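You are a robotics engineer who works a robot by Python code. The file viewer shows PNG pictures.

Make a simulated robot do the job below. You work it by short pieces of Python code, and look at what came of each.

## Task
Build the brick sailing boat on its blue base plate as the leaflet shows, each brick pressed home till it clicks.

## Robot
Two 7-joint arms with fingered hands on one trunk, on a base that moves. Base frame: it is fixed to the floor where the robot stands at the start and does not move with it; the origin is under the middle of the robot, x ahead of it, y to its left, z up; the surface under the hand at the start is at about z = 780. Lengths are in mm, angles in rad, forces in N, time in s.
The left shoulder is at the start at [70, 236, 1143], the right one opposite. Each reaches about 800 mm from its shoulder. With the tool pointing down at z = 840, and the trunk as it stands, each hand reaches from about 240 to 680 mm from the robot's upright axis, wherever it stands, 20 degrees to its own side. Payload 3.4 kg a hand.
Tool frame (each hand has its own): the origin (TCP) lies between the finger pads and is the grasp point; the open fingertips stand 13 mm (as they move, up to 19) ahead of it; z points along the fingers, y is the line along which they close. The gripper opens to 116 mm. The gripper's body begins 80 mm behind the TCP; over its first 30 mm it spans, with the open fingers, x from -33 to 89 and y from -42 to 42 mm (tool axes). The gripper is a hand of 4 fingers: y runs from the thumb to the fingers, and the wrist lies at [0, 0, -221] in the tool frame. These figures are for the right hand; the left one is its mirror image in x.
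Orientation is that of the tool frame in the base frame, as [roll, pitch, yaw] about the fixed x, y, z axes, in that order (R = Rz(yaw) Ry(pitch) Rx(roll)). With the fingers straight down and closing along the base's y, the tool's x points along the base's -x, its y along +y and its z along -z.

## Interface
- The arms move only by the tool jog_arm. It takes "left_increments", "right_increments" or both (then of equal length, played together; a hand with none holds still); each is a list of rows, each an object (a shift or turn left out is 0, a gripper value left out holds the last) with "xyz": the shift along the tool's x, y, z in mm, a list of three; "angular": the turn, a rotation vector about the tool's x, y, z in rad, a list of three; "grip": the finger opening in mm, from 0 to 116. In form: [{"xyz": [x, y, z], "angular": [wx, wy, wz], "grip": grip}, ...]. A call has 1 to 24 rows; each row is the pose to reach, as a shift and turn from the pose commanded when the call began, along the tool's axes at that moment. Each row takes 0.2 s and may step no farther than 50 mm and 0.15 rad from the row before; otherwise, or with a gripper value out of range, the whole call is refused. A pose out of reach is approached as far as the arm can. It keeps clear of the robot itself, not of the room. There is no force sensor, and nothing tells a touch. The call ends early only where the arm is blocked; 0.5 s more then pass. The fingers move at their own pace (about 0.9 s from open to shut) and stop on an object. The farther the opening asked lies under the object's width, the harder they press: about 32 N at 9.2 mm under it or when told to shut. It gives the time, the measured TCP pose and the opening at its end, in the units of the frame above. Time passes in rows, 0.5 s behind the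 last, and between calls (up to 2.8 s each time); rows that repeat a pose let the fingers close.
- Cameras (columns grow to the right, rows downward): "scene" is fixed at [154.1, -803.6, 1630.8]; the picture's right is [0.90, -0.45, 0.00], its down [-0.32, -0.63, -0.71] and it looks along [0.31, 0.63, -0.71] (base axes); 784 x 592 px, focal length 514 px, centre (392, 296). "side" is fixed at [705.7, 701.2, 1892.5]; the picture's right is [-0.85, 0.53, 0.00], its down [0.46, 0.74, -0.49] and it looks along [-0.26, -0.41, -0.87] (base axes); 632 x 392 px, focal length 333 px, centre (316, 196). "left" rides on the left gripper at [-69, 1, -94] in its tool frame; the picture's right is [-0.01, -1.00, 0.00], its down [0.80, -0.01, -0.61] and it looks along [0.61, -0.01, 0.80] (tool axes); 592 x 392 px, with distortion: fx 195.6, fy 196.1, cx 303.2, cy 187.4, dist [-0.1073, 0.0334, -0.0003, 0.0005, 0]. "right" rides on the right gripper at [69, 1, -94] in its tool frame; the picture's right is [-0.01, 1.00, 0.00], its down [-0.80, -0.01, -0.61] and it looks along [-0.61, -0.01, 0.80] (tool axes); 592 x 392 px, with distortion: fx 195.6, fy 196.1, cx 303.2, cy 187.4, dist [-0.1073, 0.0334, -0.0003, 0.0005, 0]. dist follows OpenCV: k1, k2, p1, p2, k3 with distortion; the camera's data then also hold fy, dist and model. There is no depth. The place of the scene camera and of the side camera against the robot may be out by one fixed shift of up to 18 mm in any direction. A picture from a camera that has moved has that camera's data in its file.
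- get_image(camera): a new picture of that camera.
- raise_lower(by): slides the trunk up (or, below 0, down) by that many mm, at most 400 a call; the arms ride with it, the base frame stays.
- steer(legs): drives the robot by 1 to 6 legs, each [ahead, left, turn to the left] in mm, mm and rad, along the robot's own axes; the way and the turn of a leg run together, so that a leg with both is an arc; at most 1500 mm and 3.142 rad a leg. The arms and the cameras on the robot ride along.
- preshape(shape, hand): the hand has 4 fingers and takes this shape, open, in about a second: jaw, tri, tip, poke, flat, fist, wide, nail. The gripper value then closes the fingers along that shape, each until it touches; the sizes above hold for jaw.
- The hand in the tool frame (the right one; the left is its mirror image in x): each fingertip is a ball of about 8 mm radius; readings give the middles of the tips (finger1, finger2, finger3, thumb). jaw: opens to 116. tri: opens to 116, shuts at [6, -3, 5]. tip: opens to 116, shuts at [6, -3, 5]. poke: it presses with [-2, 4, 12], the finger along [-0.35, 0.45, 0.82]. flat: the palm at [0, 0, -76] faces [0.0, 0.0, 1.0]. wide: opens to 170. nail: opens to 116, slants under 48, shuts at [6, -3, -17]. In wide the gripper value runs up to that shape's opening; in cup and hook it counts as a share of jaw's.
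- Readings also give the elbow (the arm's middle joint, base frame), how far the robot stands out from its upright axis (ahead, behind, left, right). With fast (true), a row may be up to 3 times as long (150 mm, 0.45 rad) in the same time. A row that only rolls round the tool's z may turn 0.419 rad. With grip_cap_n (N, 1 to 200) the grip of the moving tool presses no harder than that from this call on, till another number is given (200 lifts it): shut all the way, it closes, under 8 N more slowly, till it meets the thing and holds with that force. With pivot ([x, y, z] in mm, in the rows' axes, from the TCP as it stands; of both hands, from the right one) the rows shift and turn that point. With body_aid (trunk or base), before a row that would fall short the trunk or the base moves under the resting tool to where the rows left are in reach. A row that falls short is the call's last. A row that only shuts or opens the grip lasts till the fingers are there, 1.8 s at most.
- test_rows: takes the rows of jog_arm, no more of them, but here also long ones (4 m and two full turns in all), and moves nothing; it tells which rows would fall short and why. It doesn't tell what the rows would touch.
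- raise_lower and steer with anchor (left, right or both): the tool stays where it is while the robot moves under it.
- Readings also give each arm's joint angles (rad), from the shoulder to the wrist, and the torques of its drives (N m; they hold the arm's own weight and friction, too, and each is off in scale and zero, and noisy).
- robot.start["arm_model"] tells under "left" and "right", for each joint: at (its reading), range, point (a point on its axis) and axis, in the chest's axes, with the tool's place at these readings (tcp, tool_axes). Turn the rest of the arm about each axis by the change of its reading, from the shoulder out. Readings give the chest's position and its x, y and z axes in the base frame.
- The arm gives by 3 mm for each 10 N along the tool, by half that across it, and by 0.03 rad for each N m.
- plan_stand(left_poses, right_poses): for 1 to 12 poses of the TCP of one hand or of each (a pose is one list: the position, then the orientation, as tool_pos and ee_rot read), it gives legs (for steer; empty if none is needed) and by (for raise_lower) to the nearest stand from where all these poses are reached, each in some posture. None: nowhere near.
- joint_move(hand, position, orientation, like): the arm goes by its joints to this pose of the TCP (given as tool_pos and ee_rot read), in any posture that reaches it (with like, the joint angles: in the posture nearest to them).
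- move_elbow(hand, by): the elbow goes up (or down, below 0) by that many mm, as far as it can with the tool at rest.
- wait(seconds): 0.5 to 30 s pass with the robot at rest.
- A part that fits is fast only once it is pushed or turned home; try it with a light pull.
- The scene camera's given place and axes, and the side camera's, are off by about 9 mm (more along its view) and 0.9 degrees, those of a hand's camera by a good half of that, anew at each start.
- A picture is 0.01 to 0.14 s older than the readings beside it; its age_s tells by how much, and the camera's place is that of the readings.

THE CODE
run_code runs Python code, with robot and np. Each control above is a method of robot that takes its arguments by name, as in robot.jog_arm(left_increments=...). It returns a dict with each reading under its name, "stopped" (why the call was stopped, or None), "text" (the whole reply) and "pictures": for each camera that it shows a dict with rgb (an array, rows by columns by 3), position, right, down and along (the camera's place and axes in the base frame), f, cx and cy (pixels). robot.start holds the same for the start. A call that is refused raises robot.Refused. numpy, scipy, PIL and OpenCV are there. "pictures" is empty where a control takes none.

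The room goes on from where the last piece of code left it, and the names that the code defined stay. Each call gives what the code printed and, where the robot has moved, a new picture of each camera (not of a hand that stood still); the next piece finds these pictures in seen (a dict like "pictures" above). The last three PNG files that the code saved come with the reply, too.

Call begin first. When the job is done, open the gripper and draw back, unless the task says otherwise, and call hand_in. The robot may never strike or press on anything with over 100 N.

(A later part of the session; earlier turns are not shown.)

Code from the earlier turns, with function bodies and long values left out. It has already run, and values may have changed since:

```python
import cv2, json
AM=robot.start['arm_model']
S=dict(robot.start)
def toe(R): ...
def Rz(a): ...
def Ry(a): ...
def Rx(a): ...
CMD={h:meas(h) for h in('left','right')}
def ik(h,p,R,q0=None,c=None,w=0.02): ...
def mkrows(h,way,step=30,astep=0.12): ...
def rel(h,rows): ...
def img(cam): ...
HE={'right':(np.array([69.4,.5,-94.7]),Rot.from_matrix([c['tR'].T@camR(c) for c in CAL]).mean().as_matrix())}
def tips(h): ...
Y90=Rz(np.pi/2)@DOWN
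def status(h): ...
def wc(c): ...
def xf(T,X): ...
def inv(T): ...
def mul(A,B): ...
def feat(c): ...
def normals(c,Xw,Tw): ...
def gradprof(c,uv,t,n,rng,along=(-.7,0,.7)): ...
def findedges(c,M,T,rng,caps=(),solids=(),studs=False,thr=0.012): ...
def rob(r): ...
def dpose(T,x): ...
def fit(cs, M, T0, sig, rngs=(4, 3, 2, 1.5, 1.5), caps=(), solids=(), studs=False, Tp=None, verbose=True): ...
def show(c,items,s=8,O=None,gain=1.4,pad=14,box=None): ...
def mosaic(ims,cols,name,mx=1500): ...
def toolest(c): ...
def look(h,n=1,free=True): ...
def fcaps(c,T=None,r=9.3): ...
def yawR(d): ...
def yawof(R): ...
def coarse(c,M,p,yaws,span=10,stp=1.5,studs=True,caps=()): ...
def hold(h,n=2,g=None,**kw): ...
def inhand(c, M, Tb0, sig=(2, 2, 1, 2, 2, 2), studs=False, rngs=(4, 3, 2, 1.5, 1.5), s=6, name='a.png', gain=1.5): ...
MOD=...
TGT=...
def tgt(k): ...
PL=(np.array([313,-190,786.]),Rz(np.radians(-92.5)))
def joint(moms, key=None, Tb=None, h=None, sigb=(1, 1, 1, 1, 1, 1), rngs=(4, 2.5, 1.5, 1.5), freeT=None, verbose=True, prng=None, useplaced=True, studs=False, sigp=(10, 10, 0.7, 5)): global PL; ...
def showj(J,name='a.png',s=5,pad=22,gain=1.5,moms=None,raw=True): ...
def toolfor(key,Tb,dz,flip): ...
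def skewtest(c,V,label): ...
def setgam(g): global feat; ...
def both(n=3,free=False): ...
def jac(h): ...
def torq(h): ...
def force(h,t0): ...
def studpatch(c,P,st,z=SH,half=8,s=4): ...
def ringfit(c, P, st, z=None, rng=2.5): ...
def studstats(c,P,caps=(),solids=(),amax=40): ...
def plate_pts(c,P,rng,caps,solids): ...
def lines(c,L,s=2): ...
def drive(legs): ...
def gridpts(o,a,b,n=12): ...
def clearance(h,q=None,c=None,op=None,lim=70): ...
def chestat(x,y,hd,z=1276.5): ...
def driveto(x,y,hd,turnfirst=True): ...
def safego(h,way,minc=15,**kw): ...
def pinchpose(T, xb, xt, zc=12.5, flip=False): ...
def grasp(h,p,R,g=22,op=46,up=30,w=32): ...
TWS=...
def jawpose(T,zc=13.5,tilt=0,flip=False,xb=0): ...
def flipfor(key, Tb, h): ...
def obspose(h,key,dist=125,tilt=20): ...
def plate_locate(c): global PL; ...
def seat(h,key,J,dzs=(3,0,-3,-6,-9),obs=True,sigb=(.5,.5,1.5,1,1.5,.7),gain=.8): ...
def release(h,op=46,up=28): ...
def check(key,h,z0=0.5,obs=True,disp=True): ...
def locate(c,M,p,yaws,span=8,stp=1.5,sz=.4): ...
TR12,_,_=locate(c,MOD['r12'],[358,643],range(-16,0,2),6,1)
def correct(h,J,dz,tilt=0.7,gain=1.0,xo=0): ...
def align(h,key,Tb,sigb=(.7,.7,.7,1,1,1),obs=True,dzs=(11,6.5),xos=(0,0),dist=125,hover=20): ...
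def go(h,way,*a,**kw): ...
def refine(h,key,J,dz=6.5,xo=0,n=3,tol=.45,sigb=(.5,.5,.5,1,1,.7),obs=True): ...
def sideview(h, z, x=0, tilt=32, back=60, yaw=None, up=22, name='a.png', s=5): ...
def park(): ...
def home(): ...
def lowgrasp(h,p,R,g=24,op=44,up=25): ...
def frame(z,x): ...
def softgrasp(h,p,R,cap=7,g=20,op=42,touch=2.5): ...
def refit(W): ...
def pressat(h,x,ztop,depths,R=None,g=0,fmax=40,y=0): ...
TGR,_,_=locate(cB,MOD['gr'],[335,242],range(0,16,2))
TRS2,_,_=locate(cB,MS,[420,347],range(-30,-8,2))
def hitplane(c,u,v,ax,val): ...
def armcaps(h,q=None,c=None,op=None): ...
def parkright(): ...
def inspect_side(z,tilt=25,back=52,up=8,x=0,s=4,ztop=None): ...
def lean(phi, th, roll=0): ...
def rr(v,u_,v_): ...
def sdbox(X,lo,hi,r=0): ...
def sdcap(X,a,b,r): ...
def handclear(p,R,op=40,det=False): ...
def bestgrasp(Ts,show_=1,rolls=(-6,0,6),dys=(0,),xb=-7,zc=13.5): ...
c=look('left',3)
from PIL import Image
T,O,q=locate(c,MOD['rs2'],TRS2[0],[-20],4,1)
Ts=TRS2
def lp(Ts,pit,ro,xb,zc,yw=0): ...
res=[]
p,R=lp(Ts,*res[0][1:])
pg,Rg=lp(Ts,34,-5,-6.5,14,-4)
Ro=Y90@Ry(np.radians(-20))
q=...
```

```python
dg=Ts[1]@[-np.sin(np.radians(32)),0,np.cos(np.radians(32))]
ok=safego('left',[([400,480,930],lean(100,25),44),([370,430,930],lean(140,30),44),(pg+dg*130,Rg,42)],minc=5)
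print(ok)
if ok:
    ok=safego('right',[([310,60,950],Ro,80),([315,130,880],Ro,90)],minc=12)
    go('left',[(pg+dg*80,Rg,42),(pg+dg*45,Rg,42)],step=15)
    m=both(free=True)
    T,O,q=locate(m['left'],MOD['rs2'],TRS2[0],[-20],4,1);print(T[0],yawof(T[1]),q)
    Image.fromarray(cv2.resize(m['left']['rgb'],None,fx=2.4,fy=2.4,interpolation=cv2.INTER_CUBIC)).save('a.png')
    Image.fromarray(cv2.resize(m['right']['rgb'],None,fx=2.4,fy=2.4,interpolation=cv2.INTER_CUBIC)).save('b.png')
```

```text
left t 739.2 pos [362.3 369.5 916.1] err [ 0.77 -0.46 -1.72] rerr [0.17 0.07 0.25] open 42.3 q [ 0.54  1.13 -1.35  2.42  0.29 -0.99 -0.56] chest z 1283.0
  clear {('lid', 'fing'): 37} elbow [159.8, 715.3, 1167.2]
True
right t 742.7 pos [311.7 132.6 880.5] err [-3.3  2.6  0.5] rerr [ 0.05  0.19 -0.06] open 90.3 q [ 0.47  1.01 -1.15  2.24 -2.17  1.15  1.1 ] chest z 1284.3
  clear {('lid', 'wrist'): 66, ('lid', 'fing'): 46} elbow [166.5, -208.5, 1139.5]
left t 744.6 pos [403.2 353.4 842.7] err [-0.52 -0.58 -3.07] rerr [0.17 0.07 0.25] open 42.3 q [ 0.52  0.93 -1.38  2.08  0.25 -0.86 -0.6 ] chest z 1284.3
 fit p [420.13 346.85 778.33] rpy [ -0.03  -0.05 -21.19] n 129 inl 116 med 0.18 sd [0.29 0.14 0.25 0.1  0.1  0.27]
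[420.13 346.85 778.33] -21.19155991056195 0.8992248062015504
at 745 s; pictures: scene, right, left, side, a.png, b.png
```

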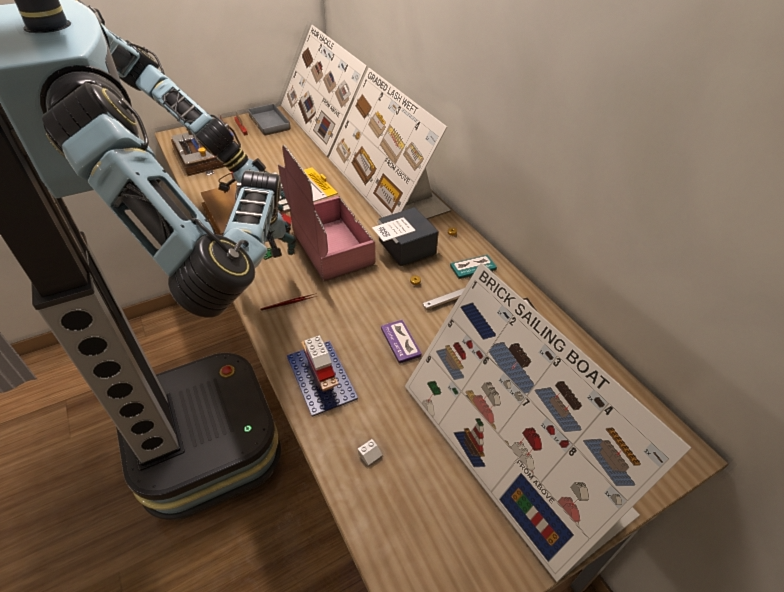

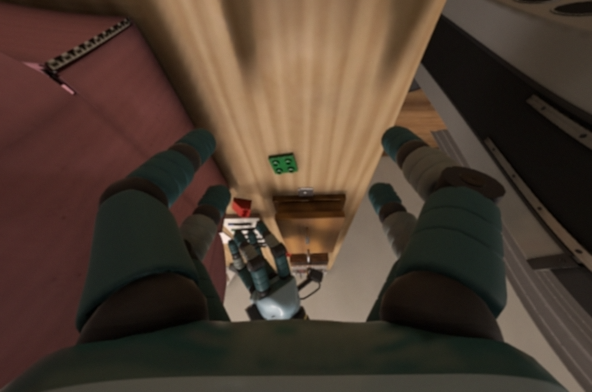

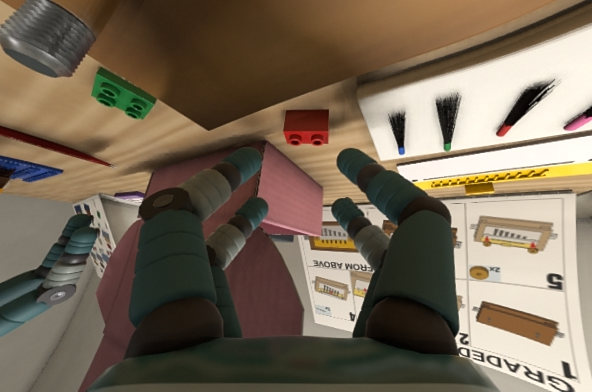

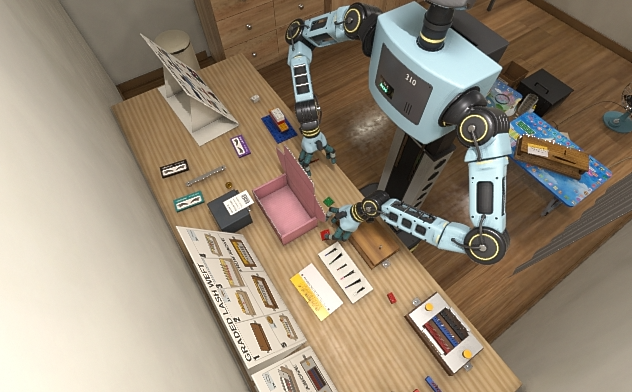

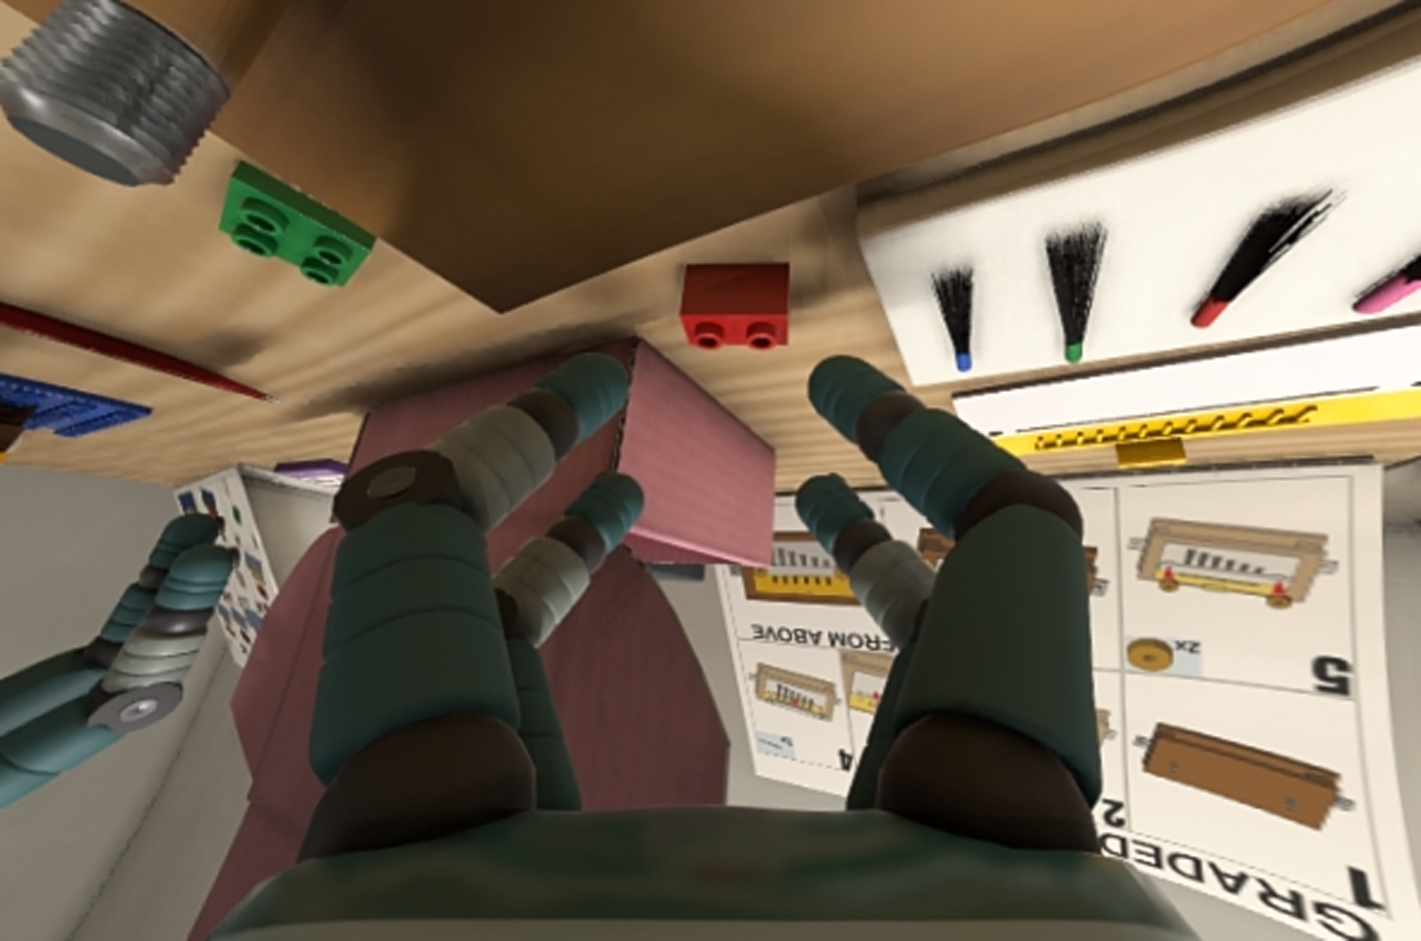

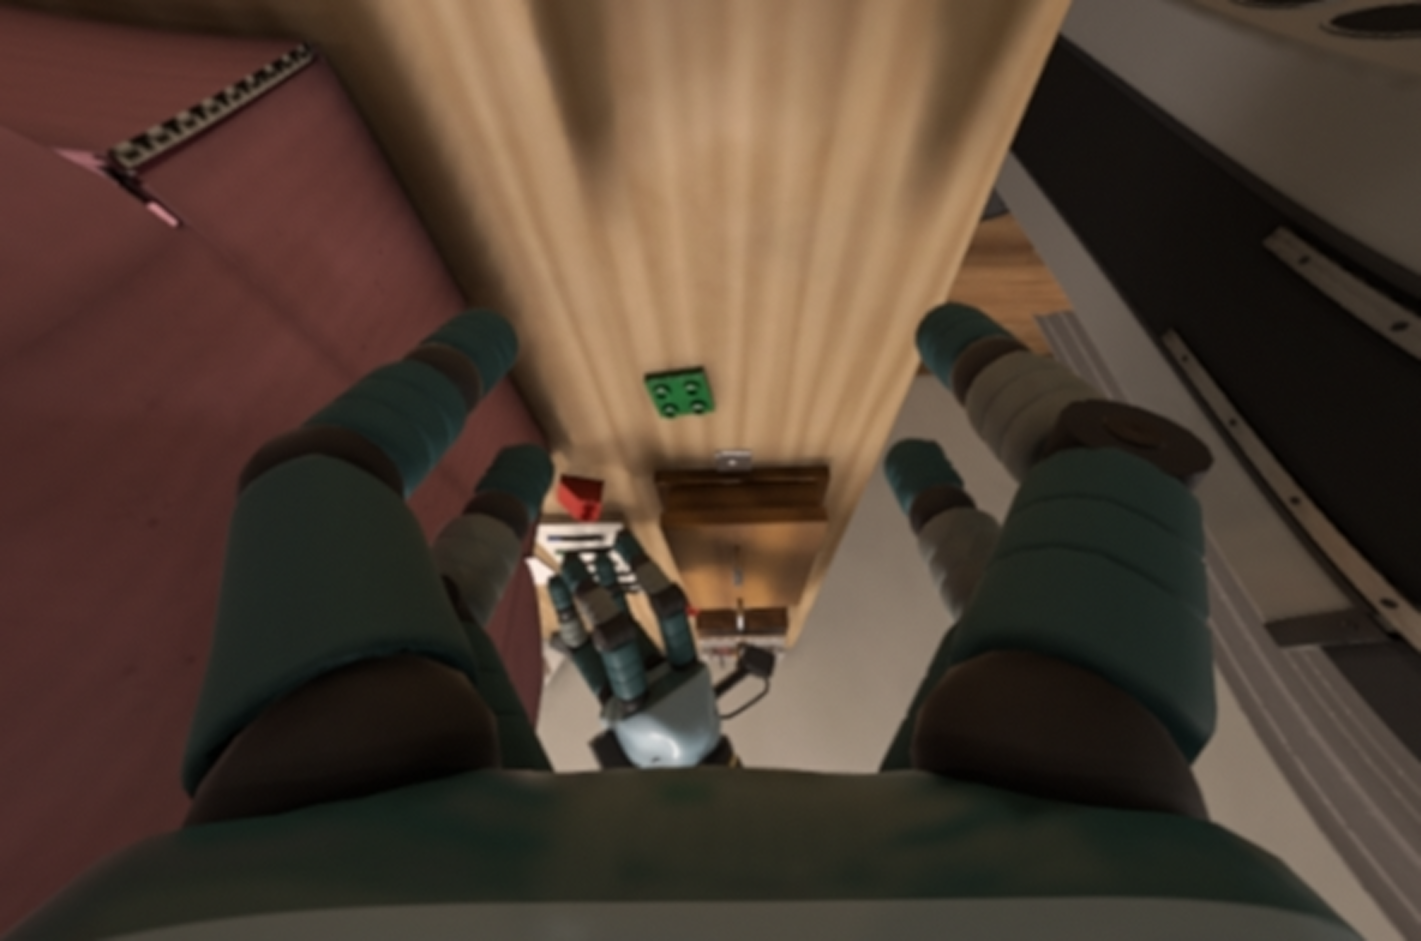

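```python
Ts=(np.array([420.1,346.9,779.3]),Rz(np.radians(-20.8)))
pg,Rg=lp(Ts,34,-4,-6.5,14,-3)
t0=torq('left')
for s in (28,16,8,3,0):
    r=go('left',[(pg+dg*s,Rg,41)],step=5,quiet=True);c=look('left',1,s>5);F=force('left',t0)
    print(s,'dev',c['T'][0]-CMD['left'][0],'F',F,handclear(*c['T'],40,True))
    if r['stopped'] or np.linalg.norm(F)>8: break
m=both()
T,O,q=locate(m['left'],MOD['rs2'],Ts[0],[-21],3,1);print(T[0],yawof(T[1]),q)
print('tips in brick frame',xf(inv(T),xf(m['left']['T'],np.array(tips('left')))))
Image.fromarray(cv2.resize(m['left']['rgb'],None,fx=2.4,fy=2.4,interpolation=cv2.INTER_CUBIC)).save('a.png')
Image.fromarray(cv2.resize(m['right']['rgb'][170:330,190:350],None,fx=7,fy=7,interpolation=cv2.INTER_CUBIC)[::-1,::-1]).save('b.png')
```

```text
28 dev [0.52 0.16 0.18] F [-0.58  0.31 -0.1 ] {('flap', 'hbox'): 22, ('flap', 'f1'): 10, ('box', 'f1'): 10, ('block', 'f1'): 17, ('block', 'f2'): 25, ('peg', 'cam'): 23, ('card', 'f1'): 20}
16 dev [ 0.31 -0.07  0.39] F [-0.88  0.86  1.17] {('flap', 'hbox'): 16, ('flap', 'f1'): 10, ('flap', 'f2'): 21, ('box', 'f1'): 6, ('box', 'f2'): 22, ('block', 'cam'): 19, ('block', 'f1'): 15, ('block', 'f2'): 16, ('peg', 'cam'): 21, ('card', 'f1'): 10}
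8 dev [ 0.26  0.04 -0.08] F [-0.86  0.93  1.12] {('flap', 'palm'): 23, ('flap', 'hbox'): 12, ('flap', 'f1'): 10, ('flap', 'f2'): 17, ('box', 'f1'): 4, ('box', 'f2'): 16, ('block', 'cam'): 11, ('block', 'f1'): 13, ('block', 'f2'): 11, ('peg', 'cam'): 20, ('card', 'f1'): 3}
3 dev [ 0.67 -1.62 -0.08] F [-0.76  1.29  1.39] {('flap', 'palm'): 21, ('flap', 'hbox'): 8, ('flap', 'f1'): 9, ('flap', 'f2'): 13, ('box', 'f1'): 1, ('box', 'f2'): 13, ('block', 'cam'): 7, ('block', 'f1'): 13, ('block', 'f2'): 10, ('peg', 'cam'): 19, ('card', 'f1'): 1}
0 dev [ 0.21 -0.82 -0.7 ] F [-1.74  1.33  0.85] {('flap', 'palm'): 20, ('flap', 'hbox'): 8, ('flap', 'f1'): 10, ('flap', 'f2'): 12, ('box', 'f1'): 1, ('box', 'f2'): 12, ('block', 'cam'): 4, ('block', 'f1'): 12, ('block', 'f2'): 9, ('peg', 'cam'): 20, ('card', 'f1'): -1}
 fit p [419.59 346.91 778.8 ] rpy [ -0.01  -0.02 -19.95] n 67 inl 64 med 0.12 sd [0.27 0.21 0.15 0.1  0.1  0.62]
[419.59 346.91 778.8 ] -19.94685055020224 0.9552238805970149
tips in brick frame [[ -7.63 -29.83  14.47]
 [ 22.66 -30.97  36.96]
 [ 28.75  26.16  32.89]
 [ -1.99  29.12  13.02]]
at 749 s; pictures: scene, left, side, a.png, b.png
```

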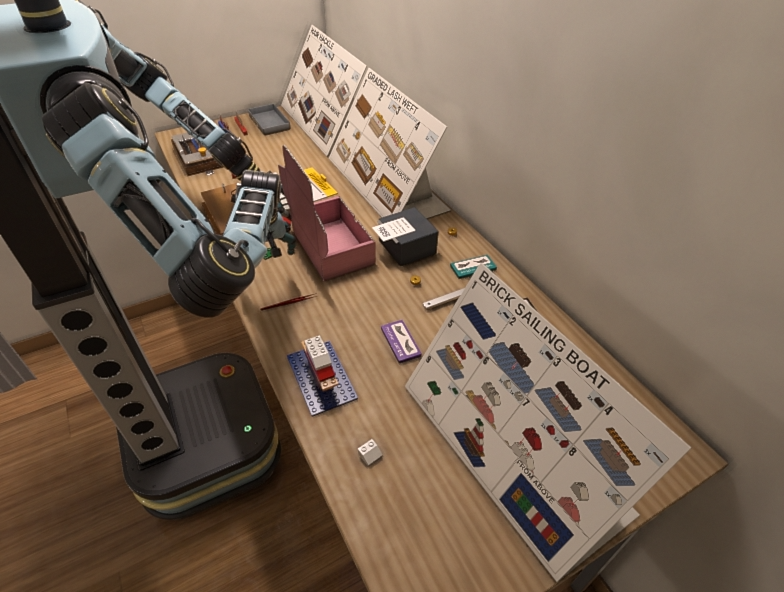

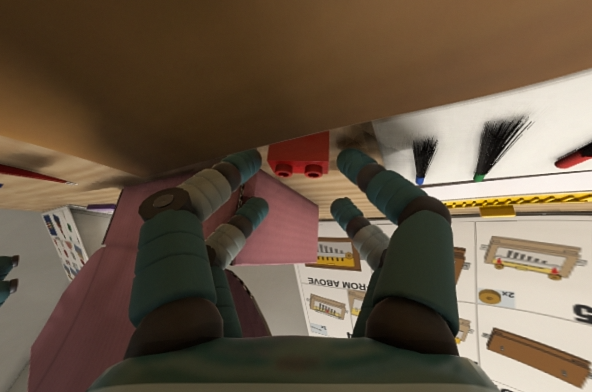

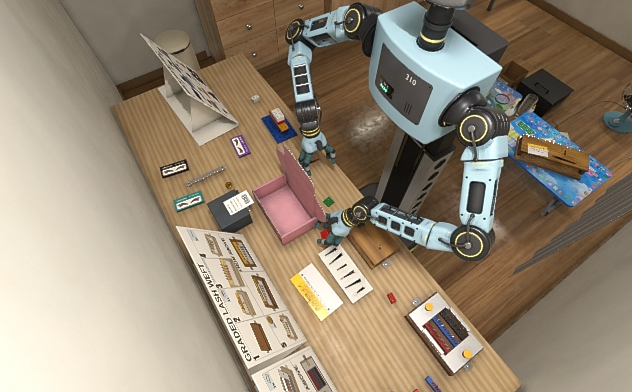

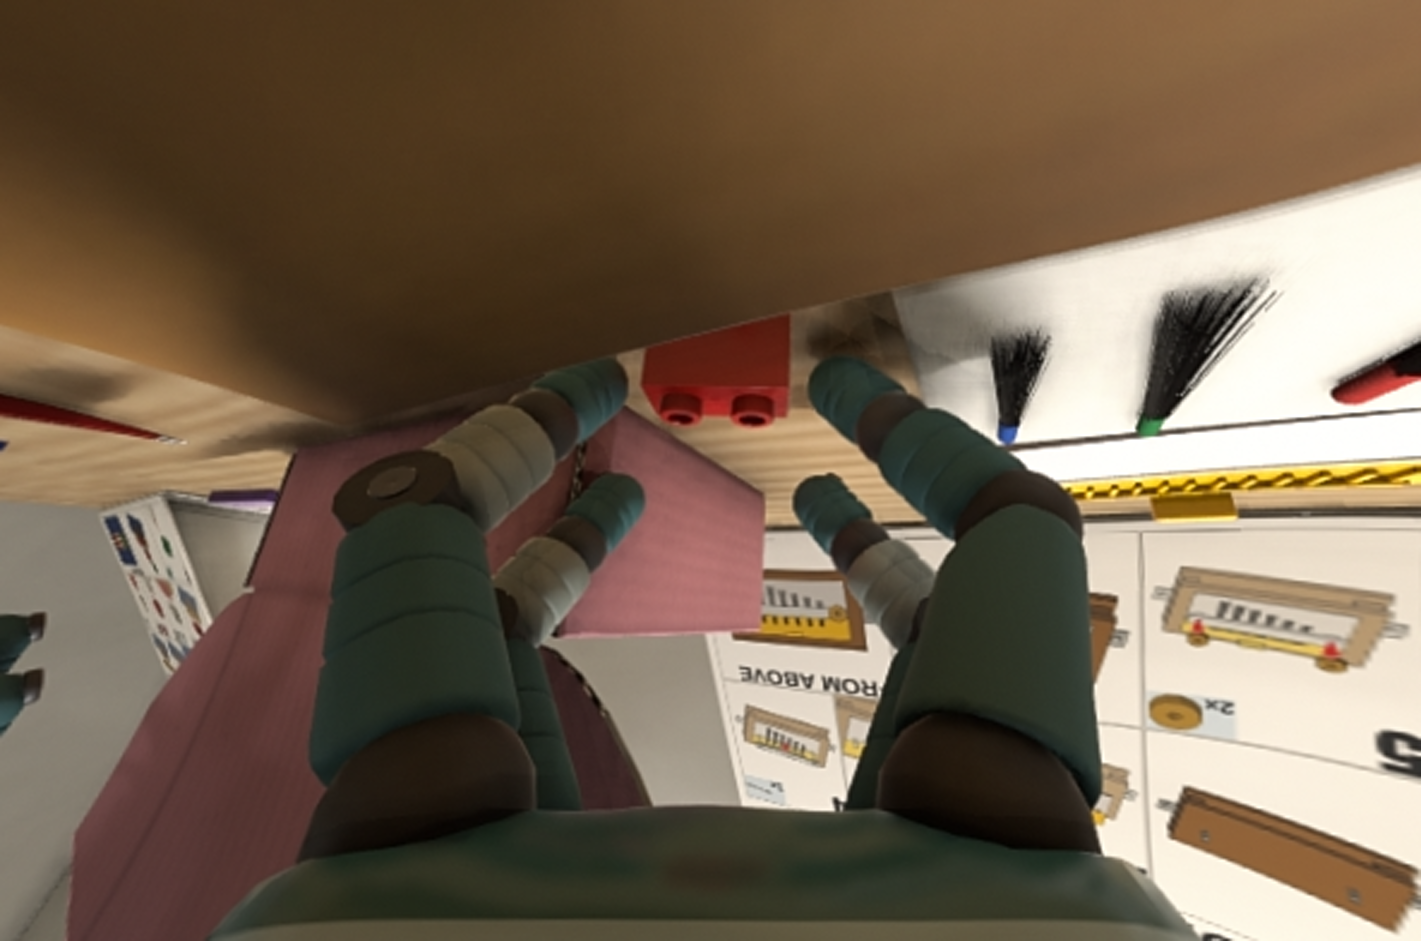

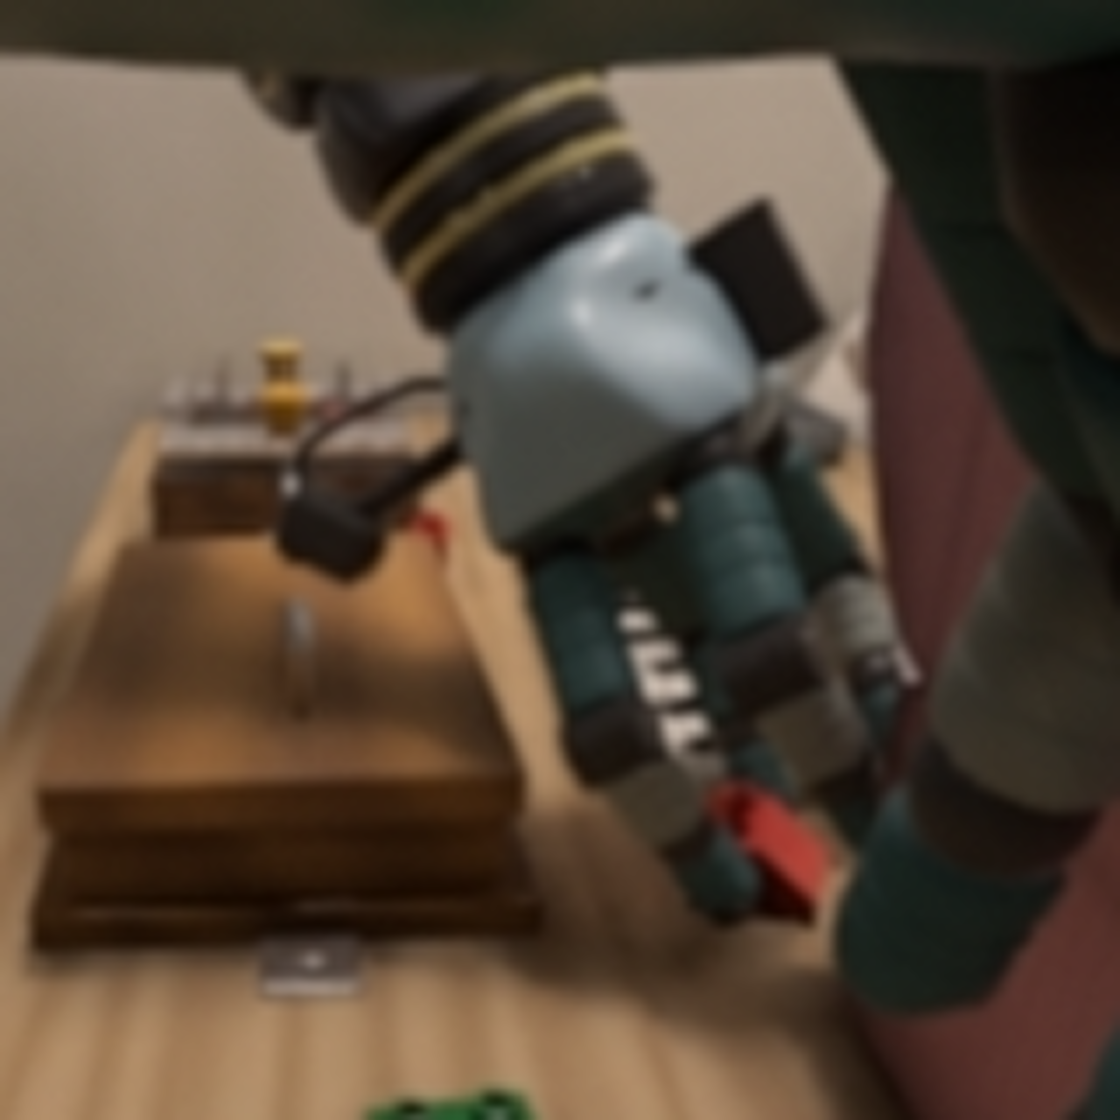

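```python
h='left'
go(h,[(None,None,36)],quiet=True);go(h,[(None,None,22)]*3);print(tips(h).tolist(),force(h,t0))
Tt=CMD[h]
go(h,[(pg+[0,0,5],Rg)],step=2.5,quiet=True);go(h,[(pg+[0,0,4]+dg*25,Rg),(pg+dg*60,Rg),(pg+dg*130,Rg)],step=12)
c=look(h,3)
Tb=inhand(c,MOD['rs2'],mul(inv(Tt),Ts),sig=(2,2,2,4,5,4));print(Tb[0],np.degrees(toe(mul(c['T'],Tb)[1])))
```

```text
left t 752.0 pos [426.4 343.5 807.5] err [ 0.13 -0.65 -0.15] rerr [-0.11 -0.05  0.02] open 23.1 q [ 0.51  0.81 -1.38  1.9   0.21 -0.81 -0.6 ] chest z 1284.3
[[-18.4, 22.0, 5.2], [18.9, 7.0, -0.5], [19.0, -7.7, 1.4], [-17.8, -21.3, 4.5]] [ 0.01 -0.05 -0.73]
left t 756.2 pos [362.1 369.2 918. ] err [0.36 0.61 0.17] rerr [-0.11 -0.05  0.08] open 22.4 q [ 0.54  1.13 -1.35  2.44  0.26 -1.04 -0.52] chest z 1283.0
 fit p [ 21.69  -0.23 -19.53] rpy [   2.53   32.5  -177.63] n 68 inl 67 med 0.07 sd [0.16 0.36 0.37 1.18 0.46 0.64]
[-21.69  -0.23  19.53] [ -2.17  -1.5  -23.87]
at 756 s; pictures: scene, left, side, a.png
```

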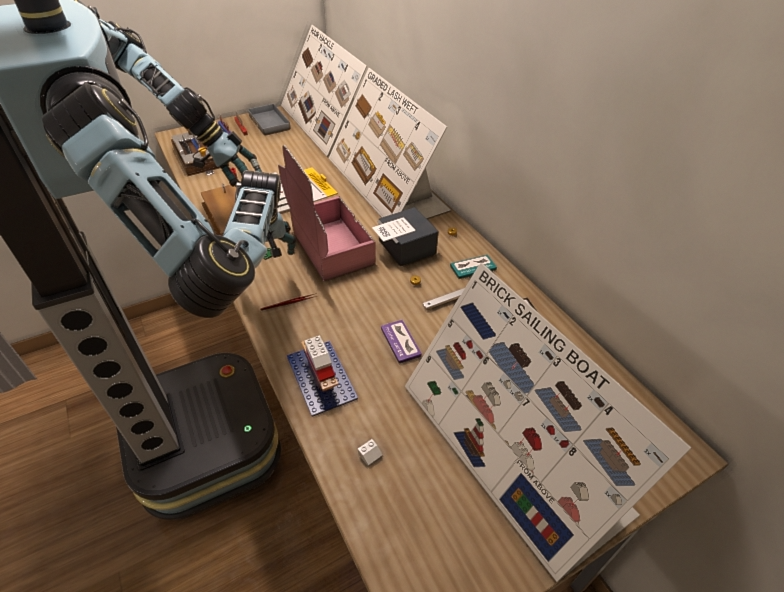

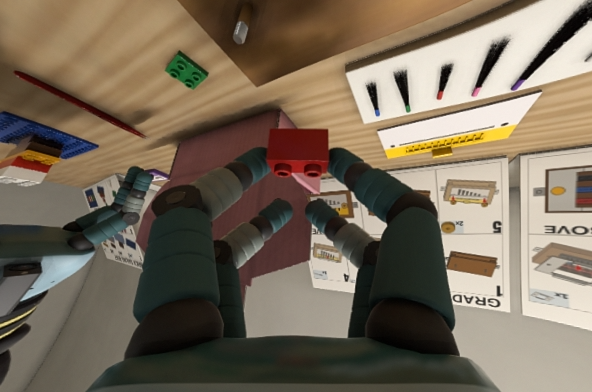

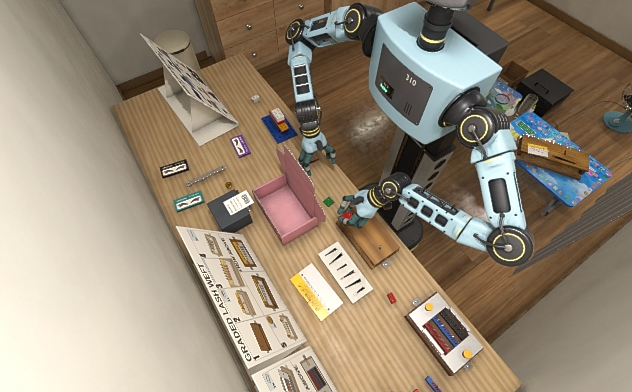

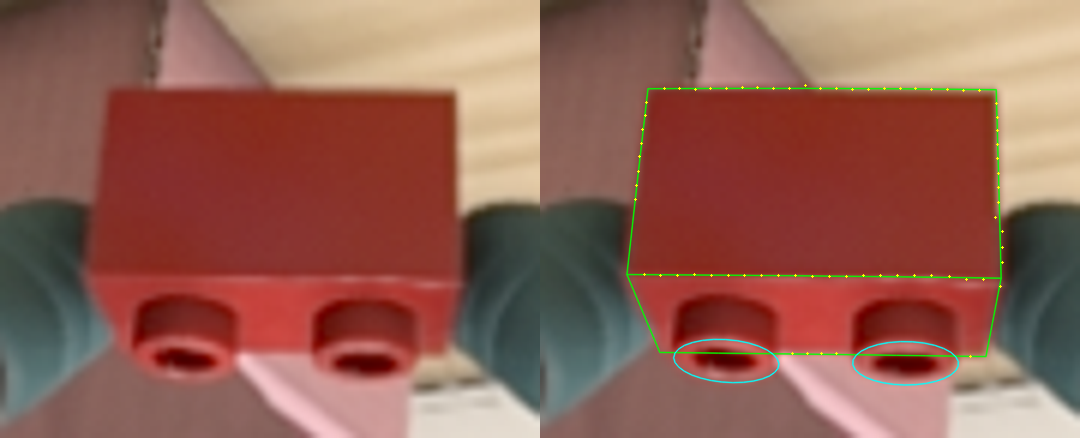

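```python
TB_RS2=Tb
ok=safego('right',[([310,60,950],Ro,60),([300,-45,985],Y90,46)],minc=12)
ok=ok and safego('left',[([345,440,960],lean(150,20))],minc=12)
bx,by,_=S['robot x, y, heading']
ok=ok and safego('left',[([bx+310,by+240,1000],yawR(125)),([bx+285,by+100,1000],yawR(100))])
if ok:
    driveto(20,-190,0);print(S['robot x, y, heading'])
    c=look('left',3);Tb=inhand(c,MOD['rs2'],TB_RS2,sig=(2,2,2,4,5,4));print(Tb[0])
    p,R=toolfor('rs2',Tb,0,False);q,e,m=ik('left',p,R,w=.002);print(p,q,e,m,clearance('left',q))
```

```text
right t 759.2 pos [303.4 -47.8 984.3] err [ 3.4 -2.8 -0.7] rerr [-0.06 -0.03 -0.01] open 44.5 q [ 0.57  1.62 -0.91  2.5  -1.82  1.33  0.93] chest z 1283.1
  clear {} elbow [103.3, -265.1, 1283.7]
NOT GOING [345, 440, 960] 0.3124344229502417 {}
at 759 s; pictures: scene, right, side
```

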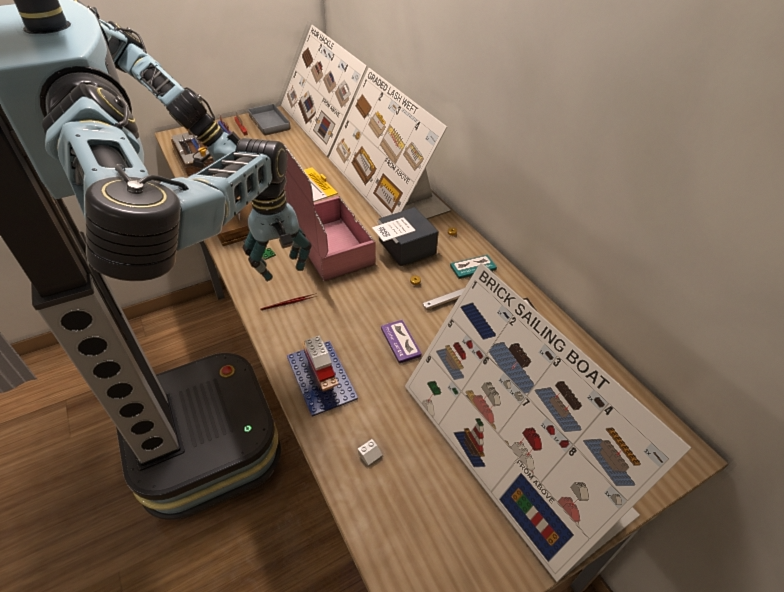

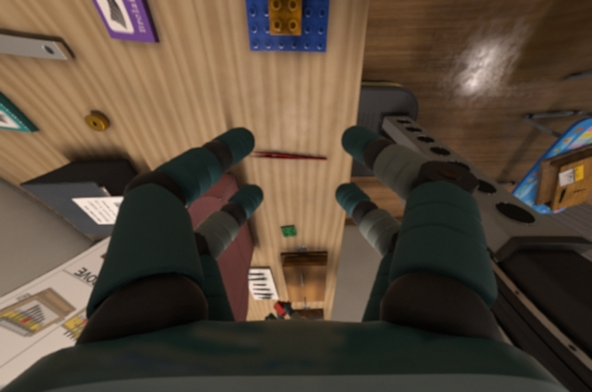

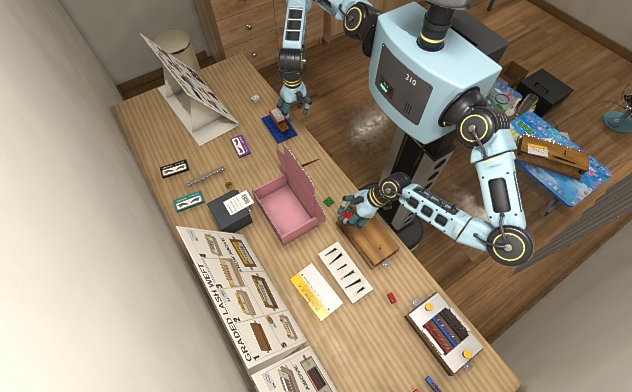

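```python
ok=safego('left',[([365,450,935],lean(145,22)),([350,530,985],yawR(135))],minc=12)
bx,by,_=S['robot x, y, heading']
ok=ok and safego('left',[([bx+300,by+260,1000],yawR(120)),([bx+285,by+100,1000],yawR(100))])
if ok:
    driveto(20,-190,0);print(S['robot x, y, heading'])
    c=look('left',3);Tb=inhand(c,MOD['rs2'],TB_RS2,sig=(2,2,2,4,5,4));print(Tb[0])
    p,R=toolfor('rs2',Tb,0,False);q,e,m=ik('left',p,R,w=.002);print(p,q,e,m,clearance('left',q))
```

```text
left t 761.9 pos [350.2 529.9 986. ] err [ 0.2 -0.1  1. ] rerr [-0.02  0.11  0.02] open 24.0 q [ 0.9   1.42 -1.16  2.33  1.33 -1.45 -1.46] chest z 1283.1
  clear {} elbow [139.6, 750.1, 1249.2]
FELL SHORT left [ 13.7 125.8  -0.9] trunk travel left (down, up): [-790.0, 150.0]
robot x, y, heading: [9.5, 246.0, 0.005]
stands out: [357.0, 263.0, 558.0, 576.0]
chest position: [12.4, 244.8, 1283.1]
chest axes: [[1.0, 0.0017, -0.0011], [-0.0017, 1.0, -0.0001], [0.0011, 0.0001, 1.0]]
at 764 s; pictures: scene, left, side
```

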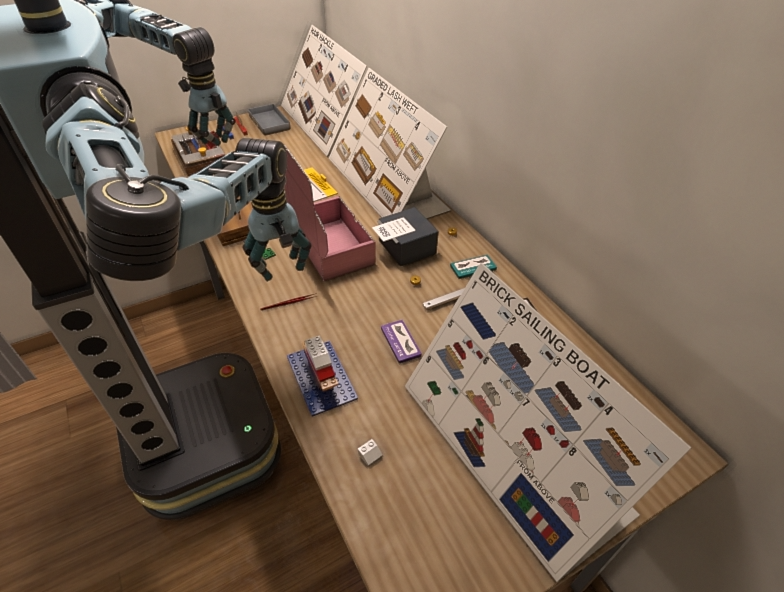

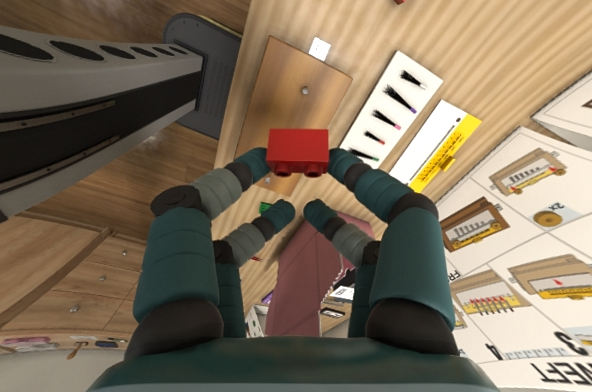

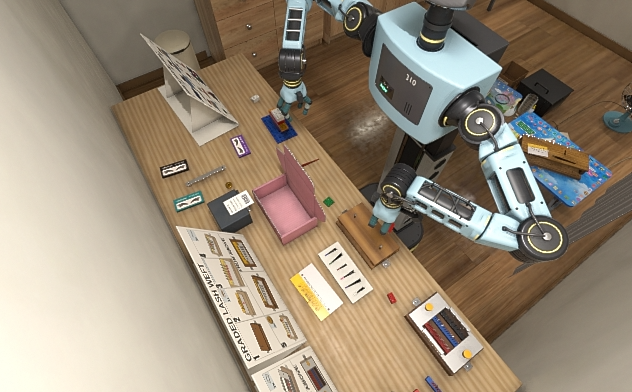

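```python
status('left');print(AM['left']['range'],yawof(CMD['left'][1]))
for w in ([bx+300,by+200,975],[bx+300,by+150,975],[bx+300,by+100,985],[bx+285,by+100,1000]):
    for yw in (120,100):
        q,e,m=ik('left',w,yawR(yw),w=.002);print(w,yw,q,round(e,2),round(m,2),clearance('left',q))
rows=mkrows('left',[([bx+305,by+190,975],yawR(115)),([bx+295,by+100,985],yawR(100))],30,.12)
print(robot.test_rows(left_increments=rel('left',rows))['text'][:600])
```

```text
left t 764.0 pos [308.2 471.8 999.1] err [0. 0. 0.] rerr [0. 0. 0.] open 23.7 q [ 0.9   1.31 -1.16  2.52  1.28 -1.56 -1.53] chest z 1283.1
[[-1.15192, 2.96706], [-0.40143, 2.56563], [-2.56563, 2.56563], [0.03491, 2.51327], [-2.86234, 2.86234], [-2.00713, 2.00713], [-3.00197, 3.00197]] -64.40045617270454
[309.5, 446.0, 975] 120 [ 1.19  1.21 -1.55  2.46  1.22 -1.47 -1.35] 0.0 0.05 {}
[309.5, 446.0, 975] 100 [ 1.2   1.21 -1.56  2.46  1.22 -1.46 -1.7 ] 0.0 0.05 {}
[309.5, 396.0, 975] 120 [ 1.34  0.98 -1.7   2.42  1.24 -1.46 -1.16] 0.0 0.1 {}
[309.5, 396.0, 975] 100 [ 1.34  0.98 -1.7   2.42  1.24 -1.45 -1.51] 0.0 0.1 {}
[309.5, 346.0, 985] 120 [ 1.47  0.75 -1.78  2.35  1.33 -1.43 -1.  ] 0.0 0.16 {}
[309.5, 346.0, 985] 100 [ 1.48  0.75 -1.78  2.35  1.33 -1.42 -1.35] 0.0 0.16 {('lid', 'fing'): 66}
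[294.5, 346.0, 1000] 120 [ 1.54  0.76 -1.79  2.41  1.37 -1.43 -0.94] 0.0 0.1 {}
[294.5, 346.0, 1000] 100 [ 1.54  0.76 -1.79  2.41  1.37 -1.43 -1.29] 0.0 0.1 {}
every row is in reach
left fingertips at the last pose, as now bent (base frame): [[281.0, 359.0, 980.0], [298.0, 323.0, 984.0], [319.0, 327.0, 983.0], [323.0, 365.0, 980.0]]
at 764 s; pictures: scene, side
```

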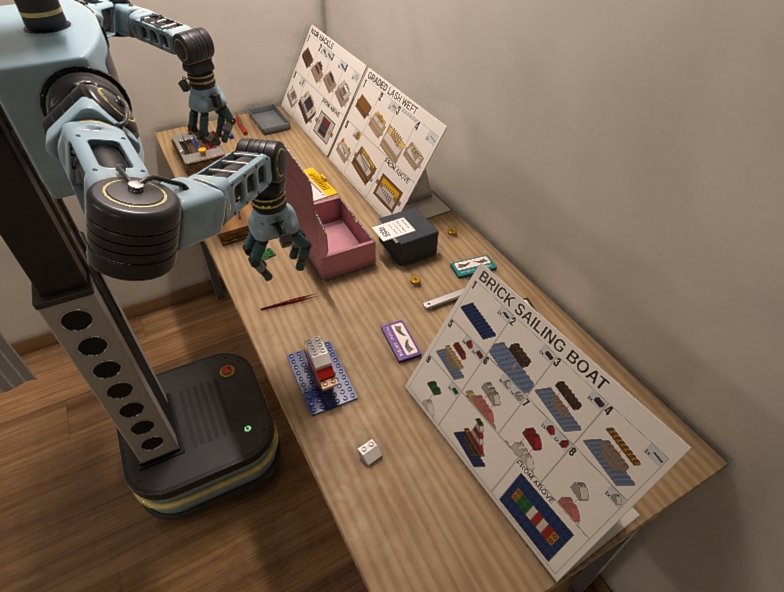

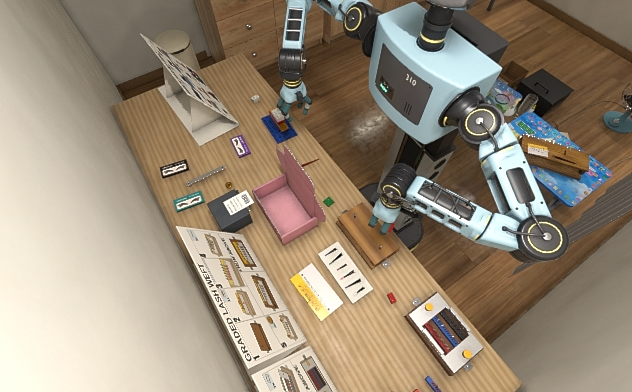

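```python
ok=safego('left',[([bx+305,by+190,975],yawR(115)),([bx+292,by+100,990],yawR(100))])
if ok:
    driveto(20,-190,0);print(S['robot x, y, heading'])
    c=look('left',3);Tb=inhand(c,MOD['rs2'],TB_RS2,sig=(2,2,2,4,5,4));print(Tb[0])
    p,R=toolfor('rs2',Tb,0,False);q,e,m=ik('left',p,R,w=.002);print(p,q,e,m,clearance('left',q))
```

```text
left t 766.7 pos [303.4 344.6 989.8] err [ 1.9 -1.4 -0.2] rerr [ 0.42 -0.08  0.01] open 23.7 q [ 1.    0.73 -1.34  2.38  1.16 -1.76 -1.41] chest z 1281.7
  clear {} elbow [272.8, 645.4, 1166.0]
base [12.8, -191.3, -0.015] chest [20.8, -195.3, 1281.6] [354.0, 263.0, 464.0, 577.0]
[12.8, -191.3, -0.015]
 fit p [ 22.46  -0.31 -18.63] rpy [   3.18   34.31 -177.45] n 71 inl 69 med 0.11 sd [0.18 0.35 0.36 1.1  0.49 0.67]
[-22.46  -0.31  18.63]
[ 314.18 -191.53  896.44] [ 0.71  0.82 -1.41  2.14  1.09 -0.92 -1.98] 1.6723059626898555e-06 0.37782436699151134 {}
at 771 s; pictures: scene, right, left, side, a.png
```

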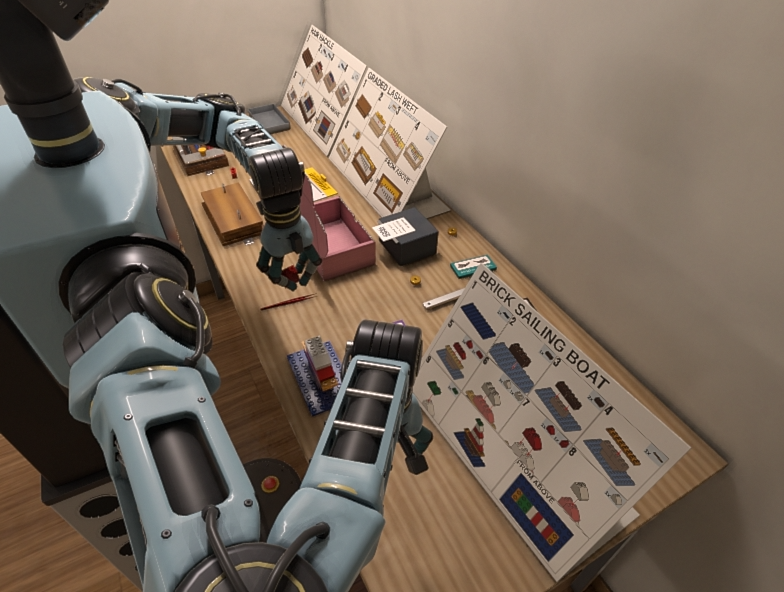

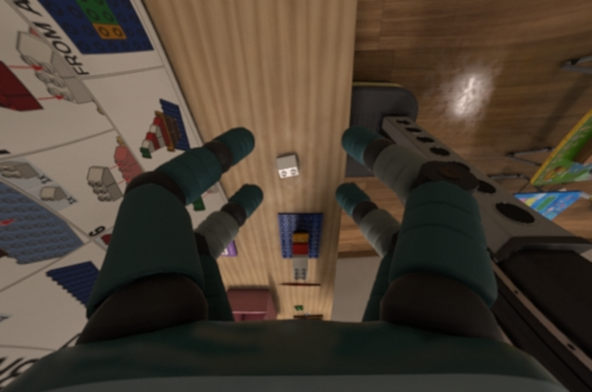

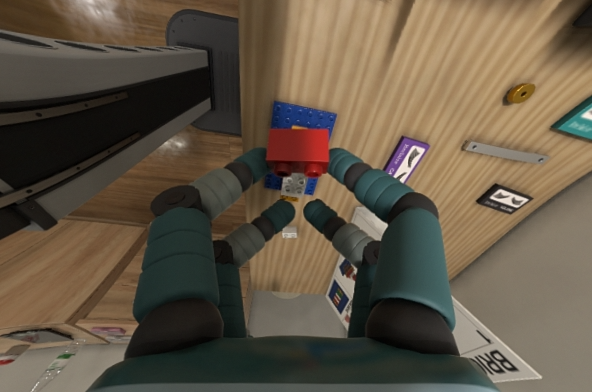

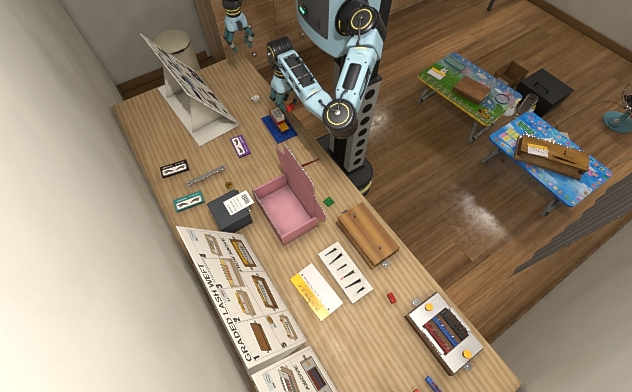

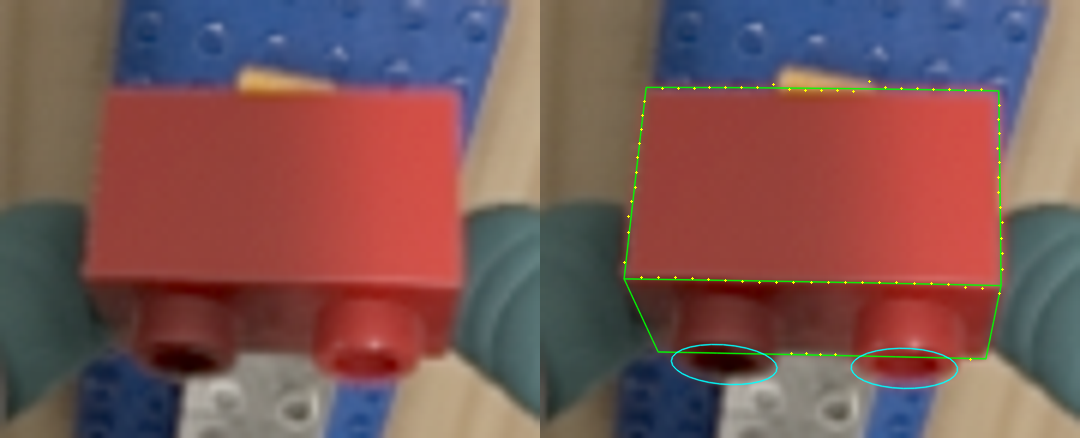

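```python
def obspose(h,key,dist=125,tilt=None):
    s=-1 if h=='left' else 1;x,z=TGT[key];tilt=OT if tilt is None else tilt
    R=PL[1]@np.diag([1.,-1,-1])@Ry(np.radians(-s*tilt))
    return xf(PL,[x+s*dist,0,max(48,z+OZ)]),R
OT,OZ=20,35
J=align('left','rs2',Tb,dist=130,hover=22,sigb=(1,.7,1,1.5,2.5,1.5))
print(J['B'][0],np.degrees(toe(J['W'][J['last']][1])))
```

```text
0rP:105/0.06 0rS:351/0.23 0rB:91/0.52 0lP:55/0.06 0lS:279/0.18 0lB:72/0.15
 plate [ 314.57 -183.02  785.43] -92.0
 REL rs2 [-0.07 -2.11 46.44 -0.56 -1.38 -1.02] sd [0.23 0.17 0.13 0.34 0.36 0.47]
0rP:103/0.06 0rS:355/0.24 0rB:88/0.28 0lP:54/0.06 0lS:230/0.15 0lB:72/0.20
 plate [ 314.21 -182.96  785.43] -91.91
 REL rs2 [-0.01  0.82 21.69 -0.   -0.66  0.76] sd [0.22 0.13 0.11 0.32 0.36 0.39]
0rP:103/0.06 0rS:354/0.23 0rB:89/0.31 0lP:56/0.07 0lS:230/0.15 0lB:72/0.18 1rP:102/0.06 1rS:326/0.27 1rB:81/0.26 1lP:54/0.06 1lS:197/0.14 1lB:72/0.20
 plate [ 313.97 -182.81  785.54] -91.86
 REL rs2 [ 0.63  1.26 12.12  0.14  0.04  0.35] sd [0.17 0.11 0.11 0.24 0.27 0.3 ]
0rP:102/0.06 0rS:326/0.26 0rB:80/0.27 0lP:52/0.06 0lS:197/0.14 0lB:72/0.17 1rP:103/0.06 1rS:294/0.23 1rB:82/0.41 1lP:46/0.06 1lS:187/0.12 1lB:72/0.18
 plate [ 313.8  -182.88  785.66] -91.83
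 REL rs2 [ 0.79 -0.41  6.6   0.18  0.12  0.  ] sd [0.18 0.11 0.13 0.25 0.29 0.32]
[-22.29  -0.25  18.45] [  0.18   0.12 -91.82]
at 778 s; pictures: scene, right, left, side, a.png
```

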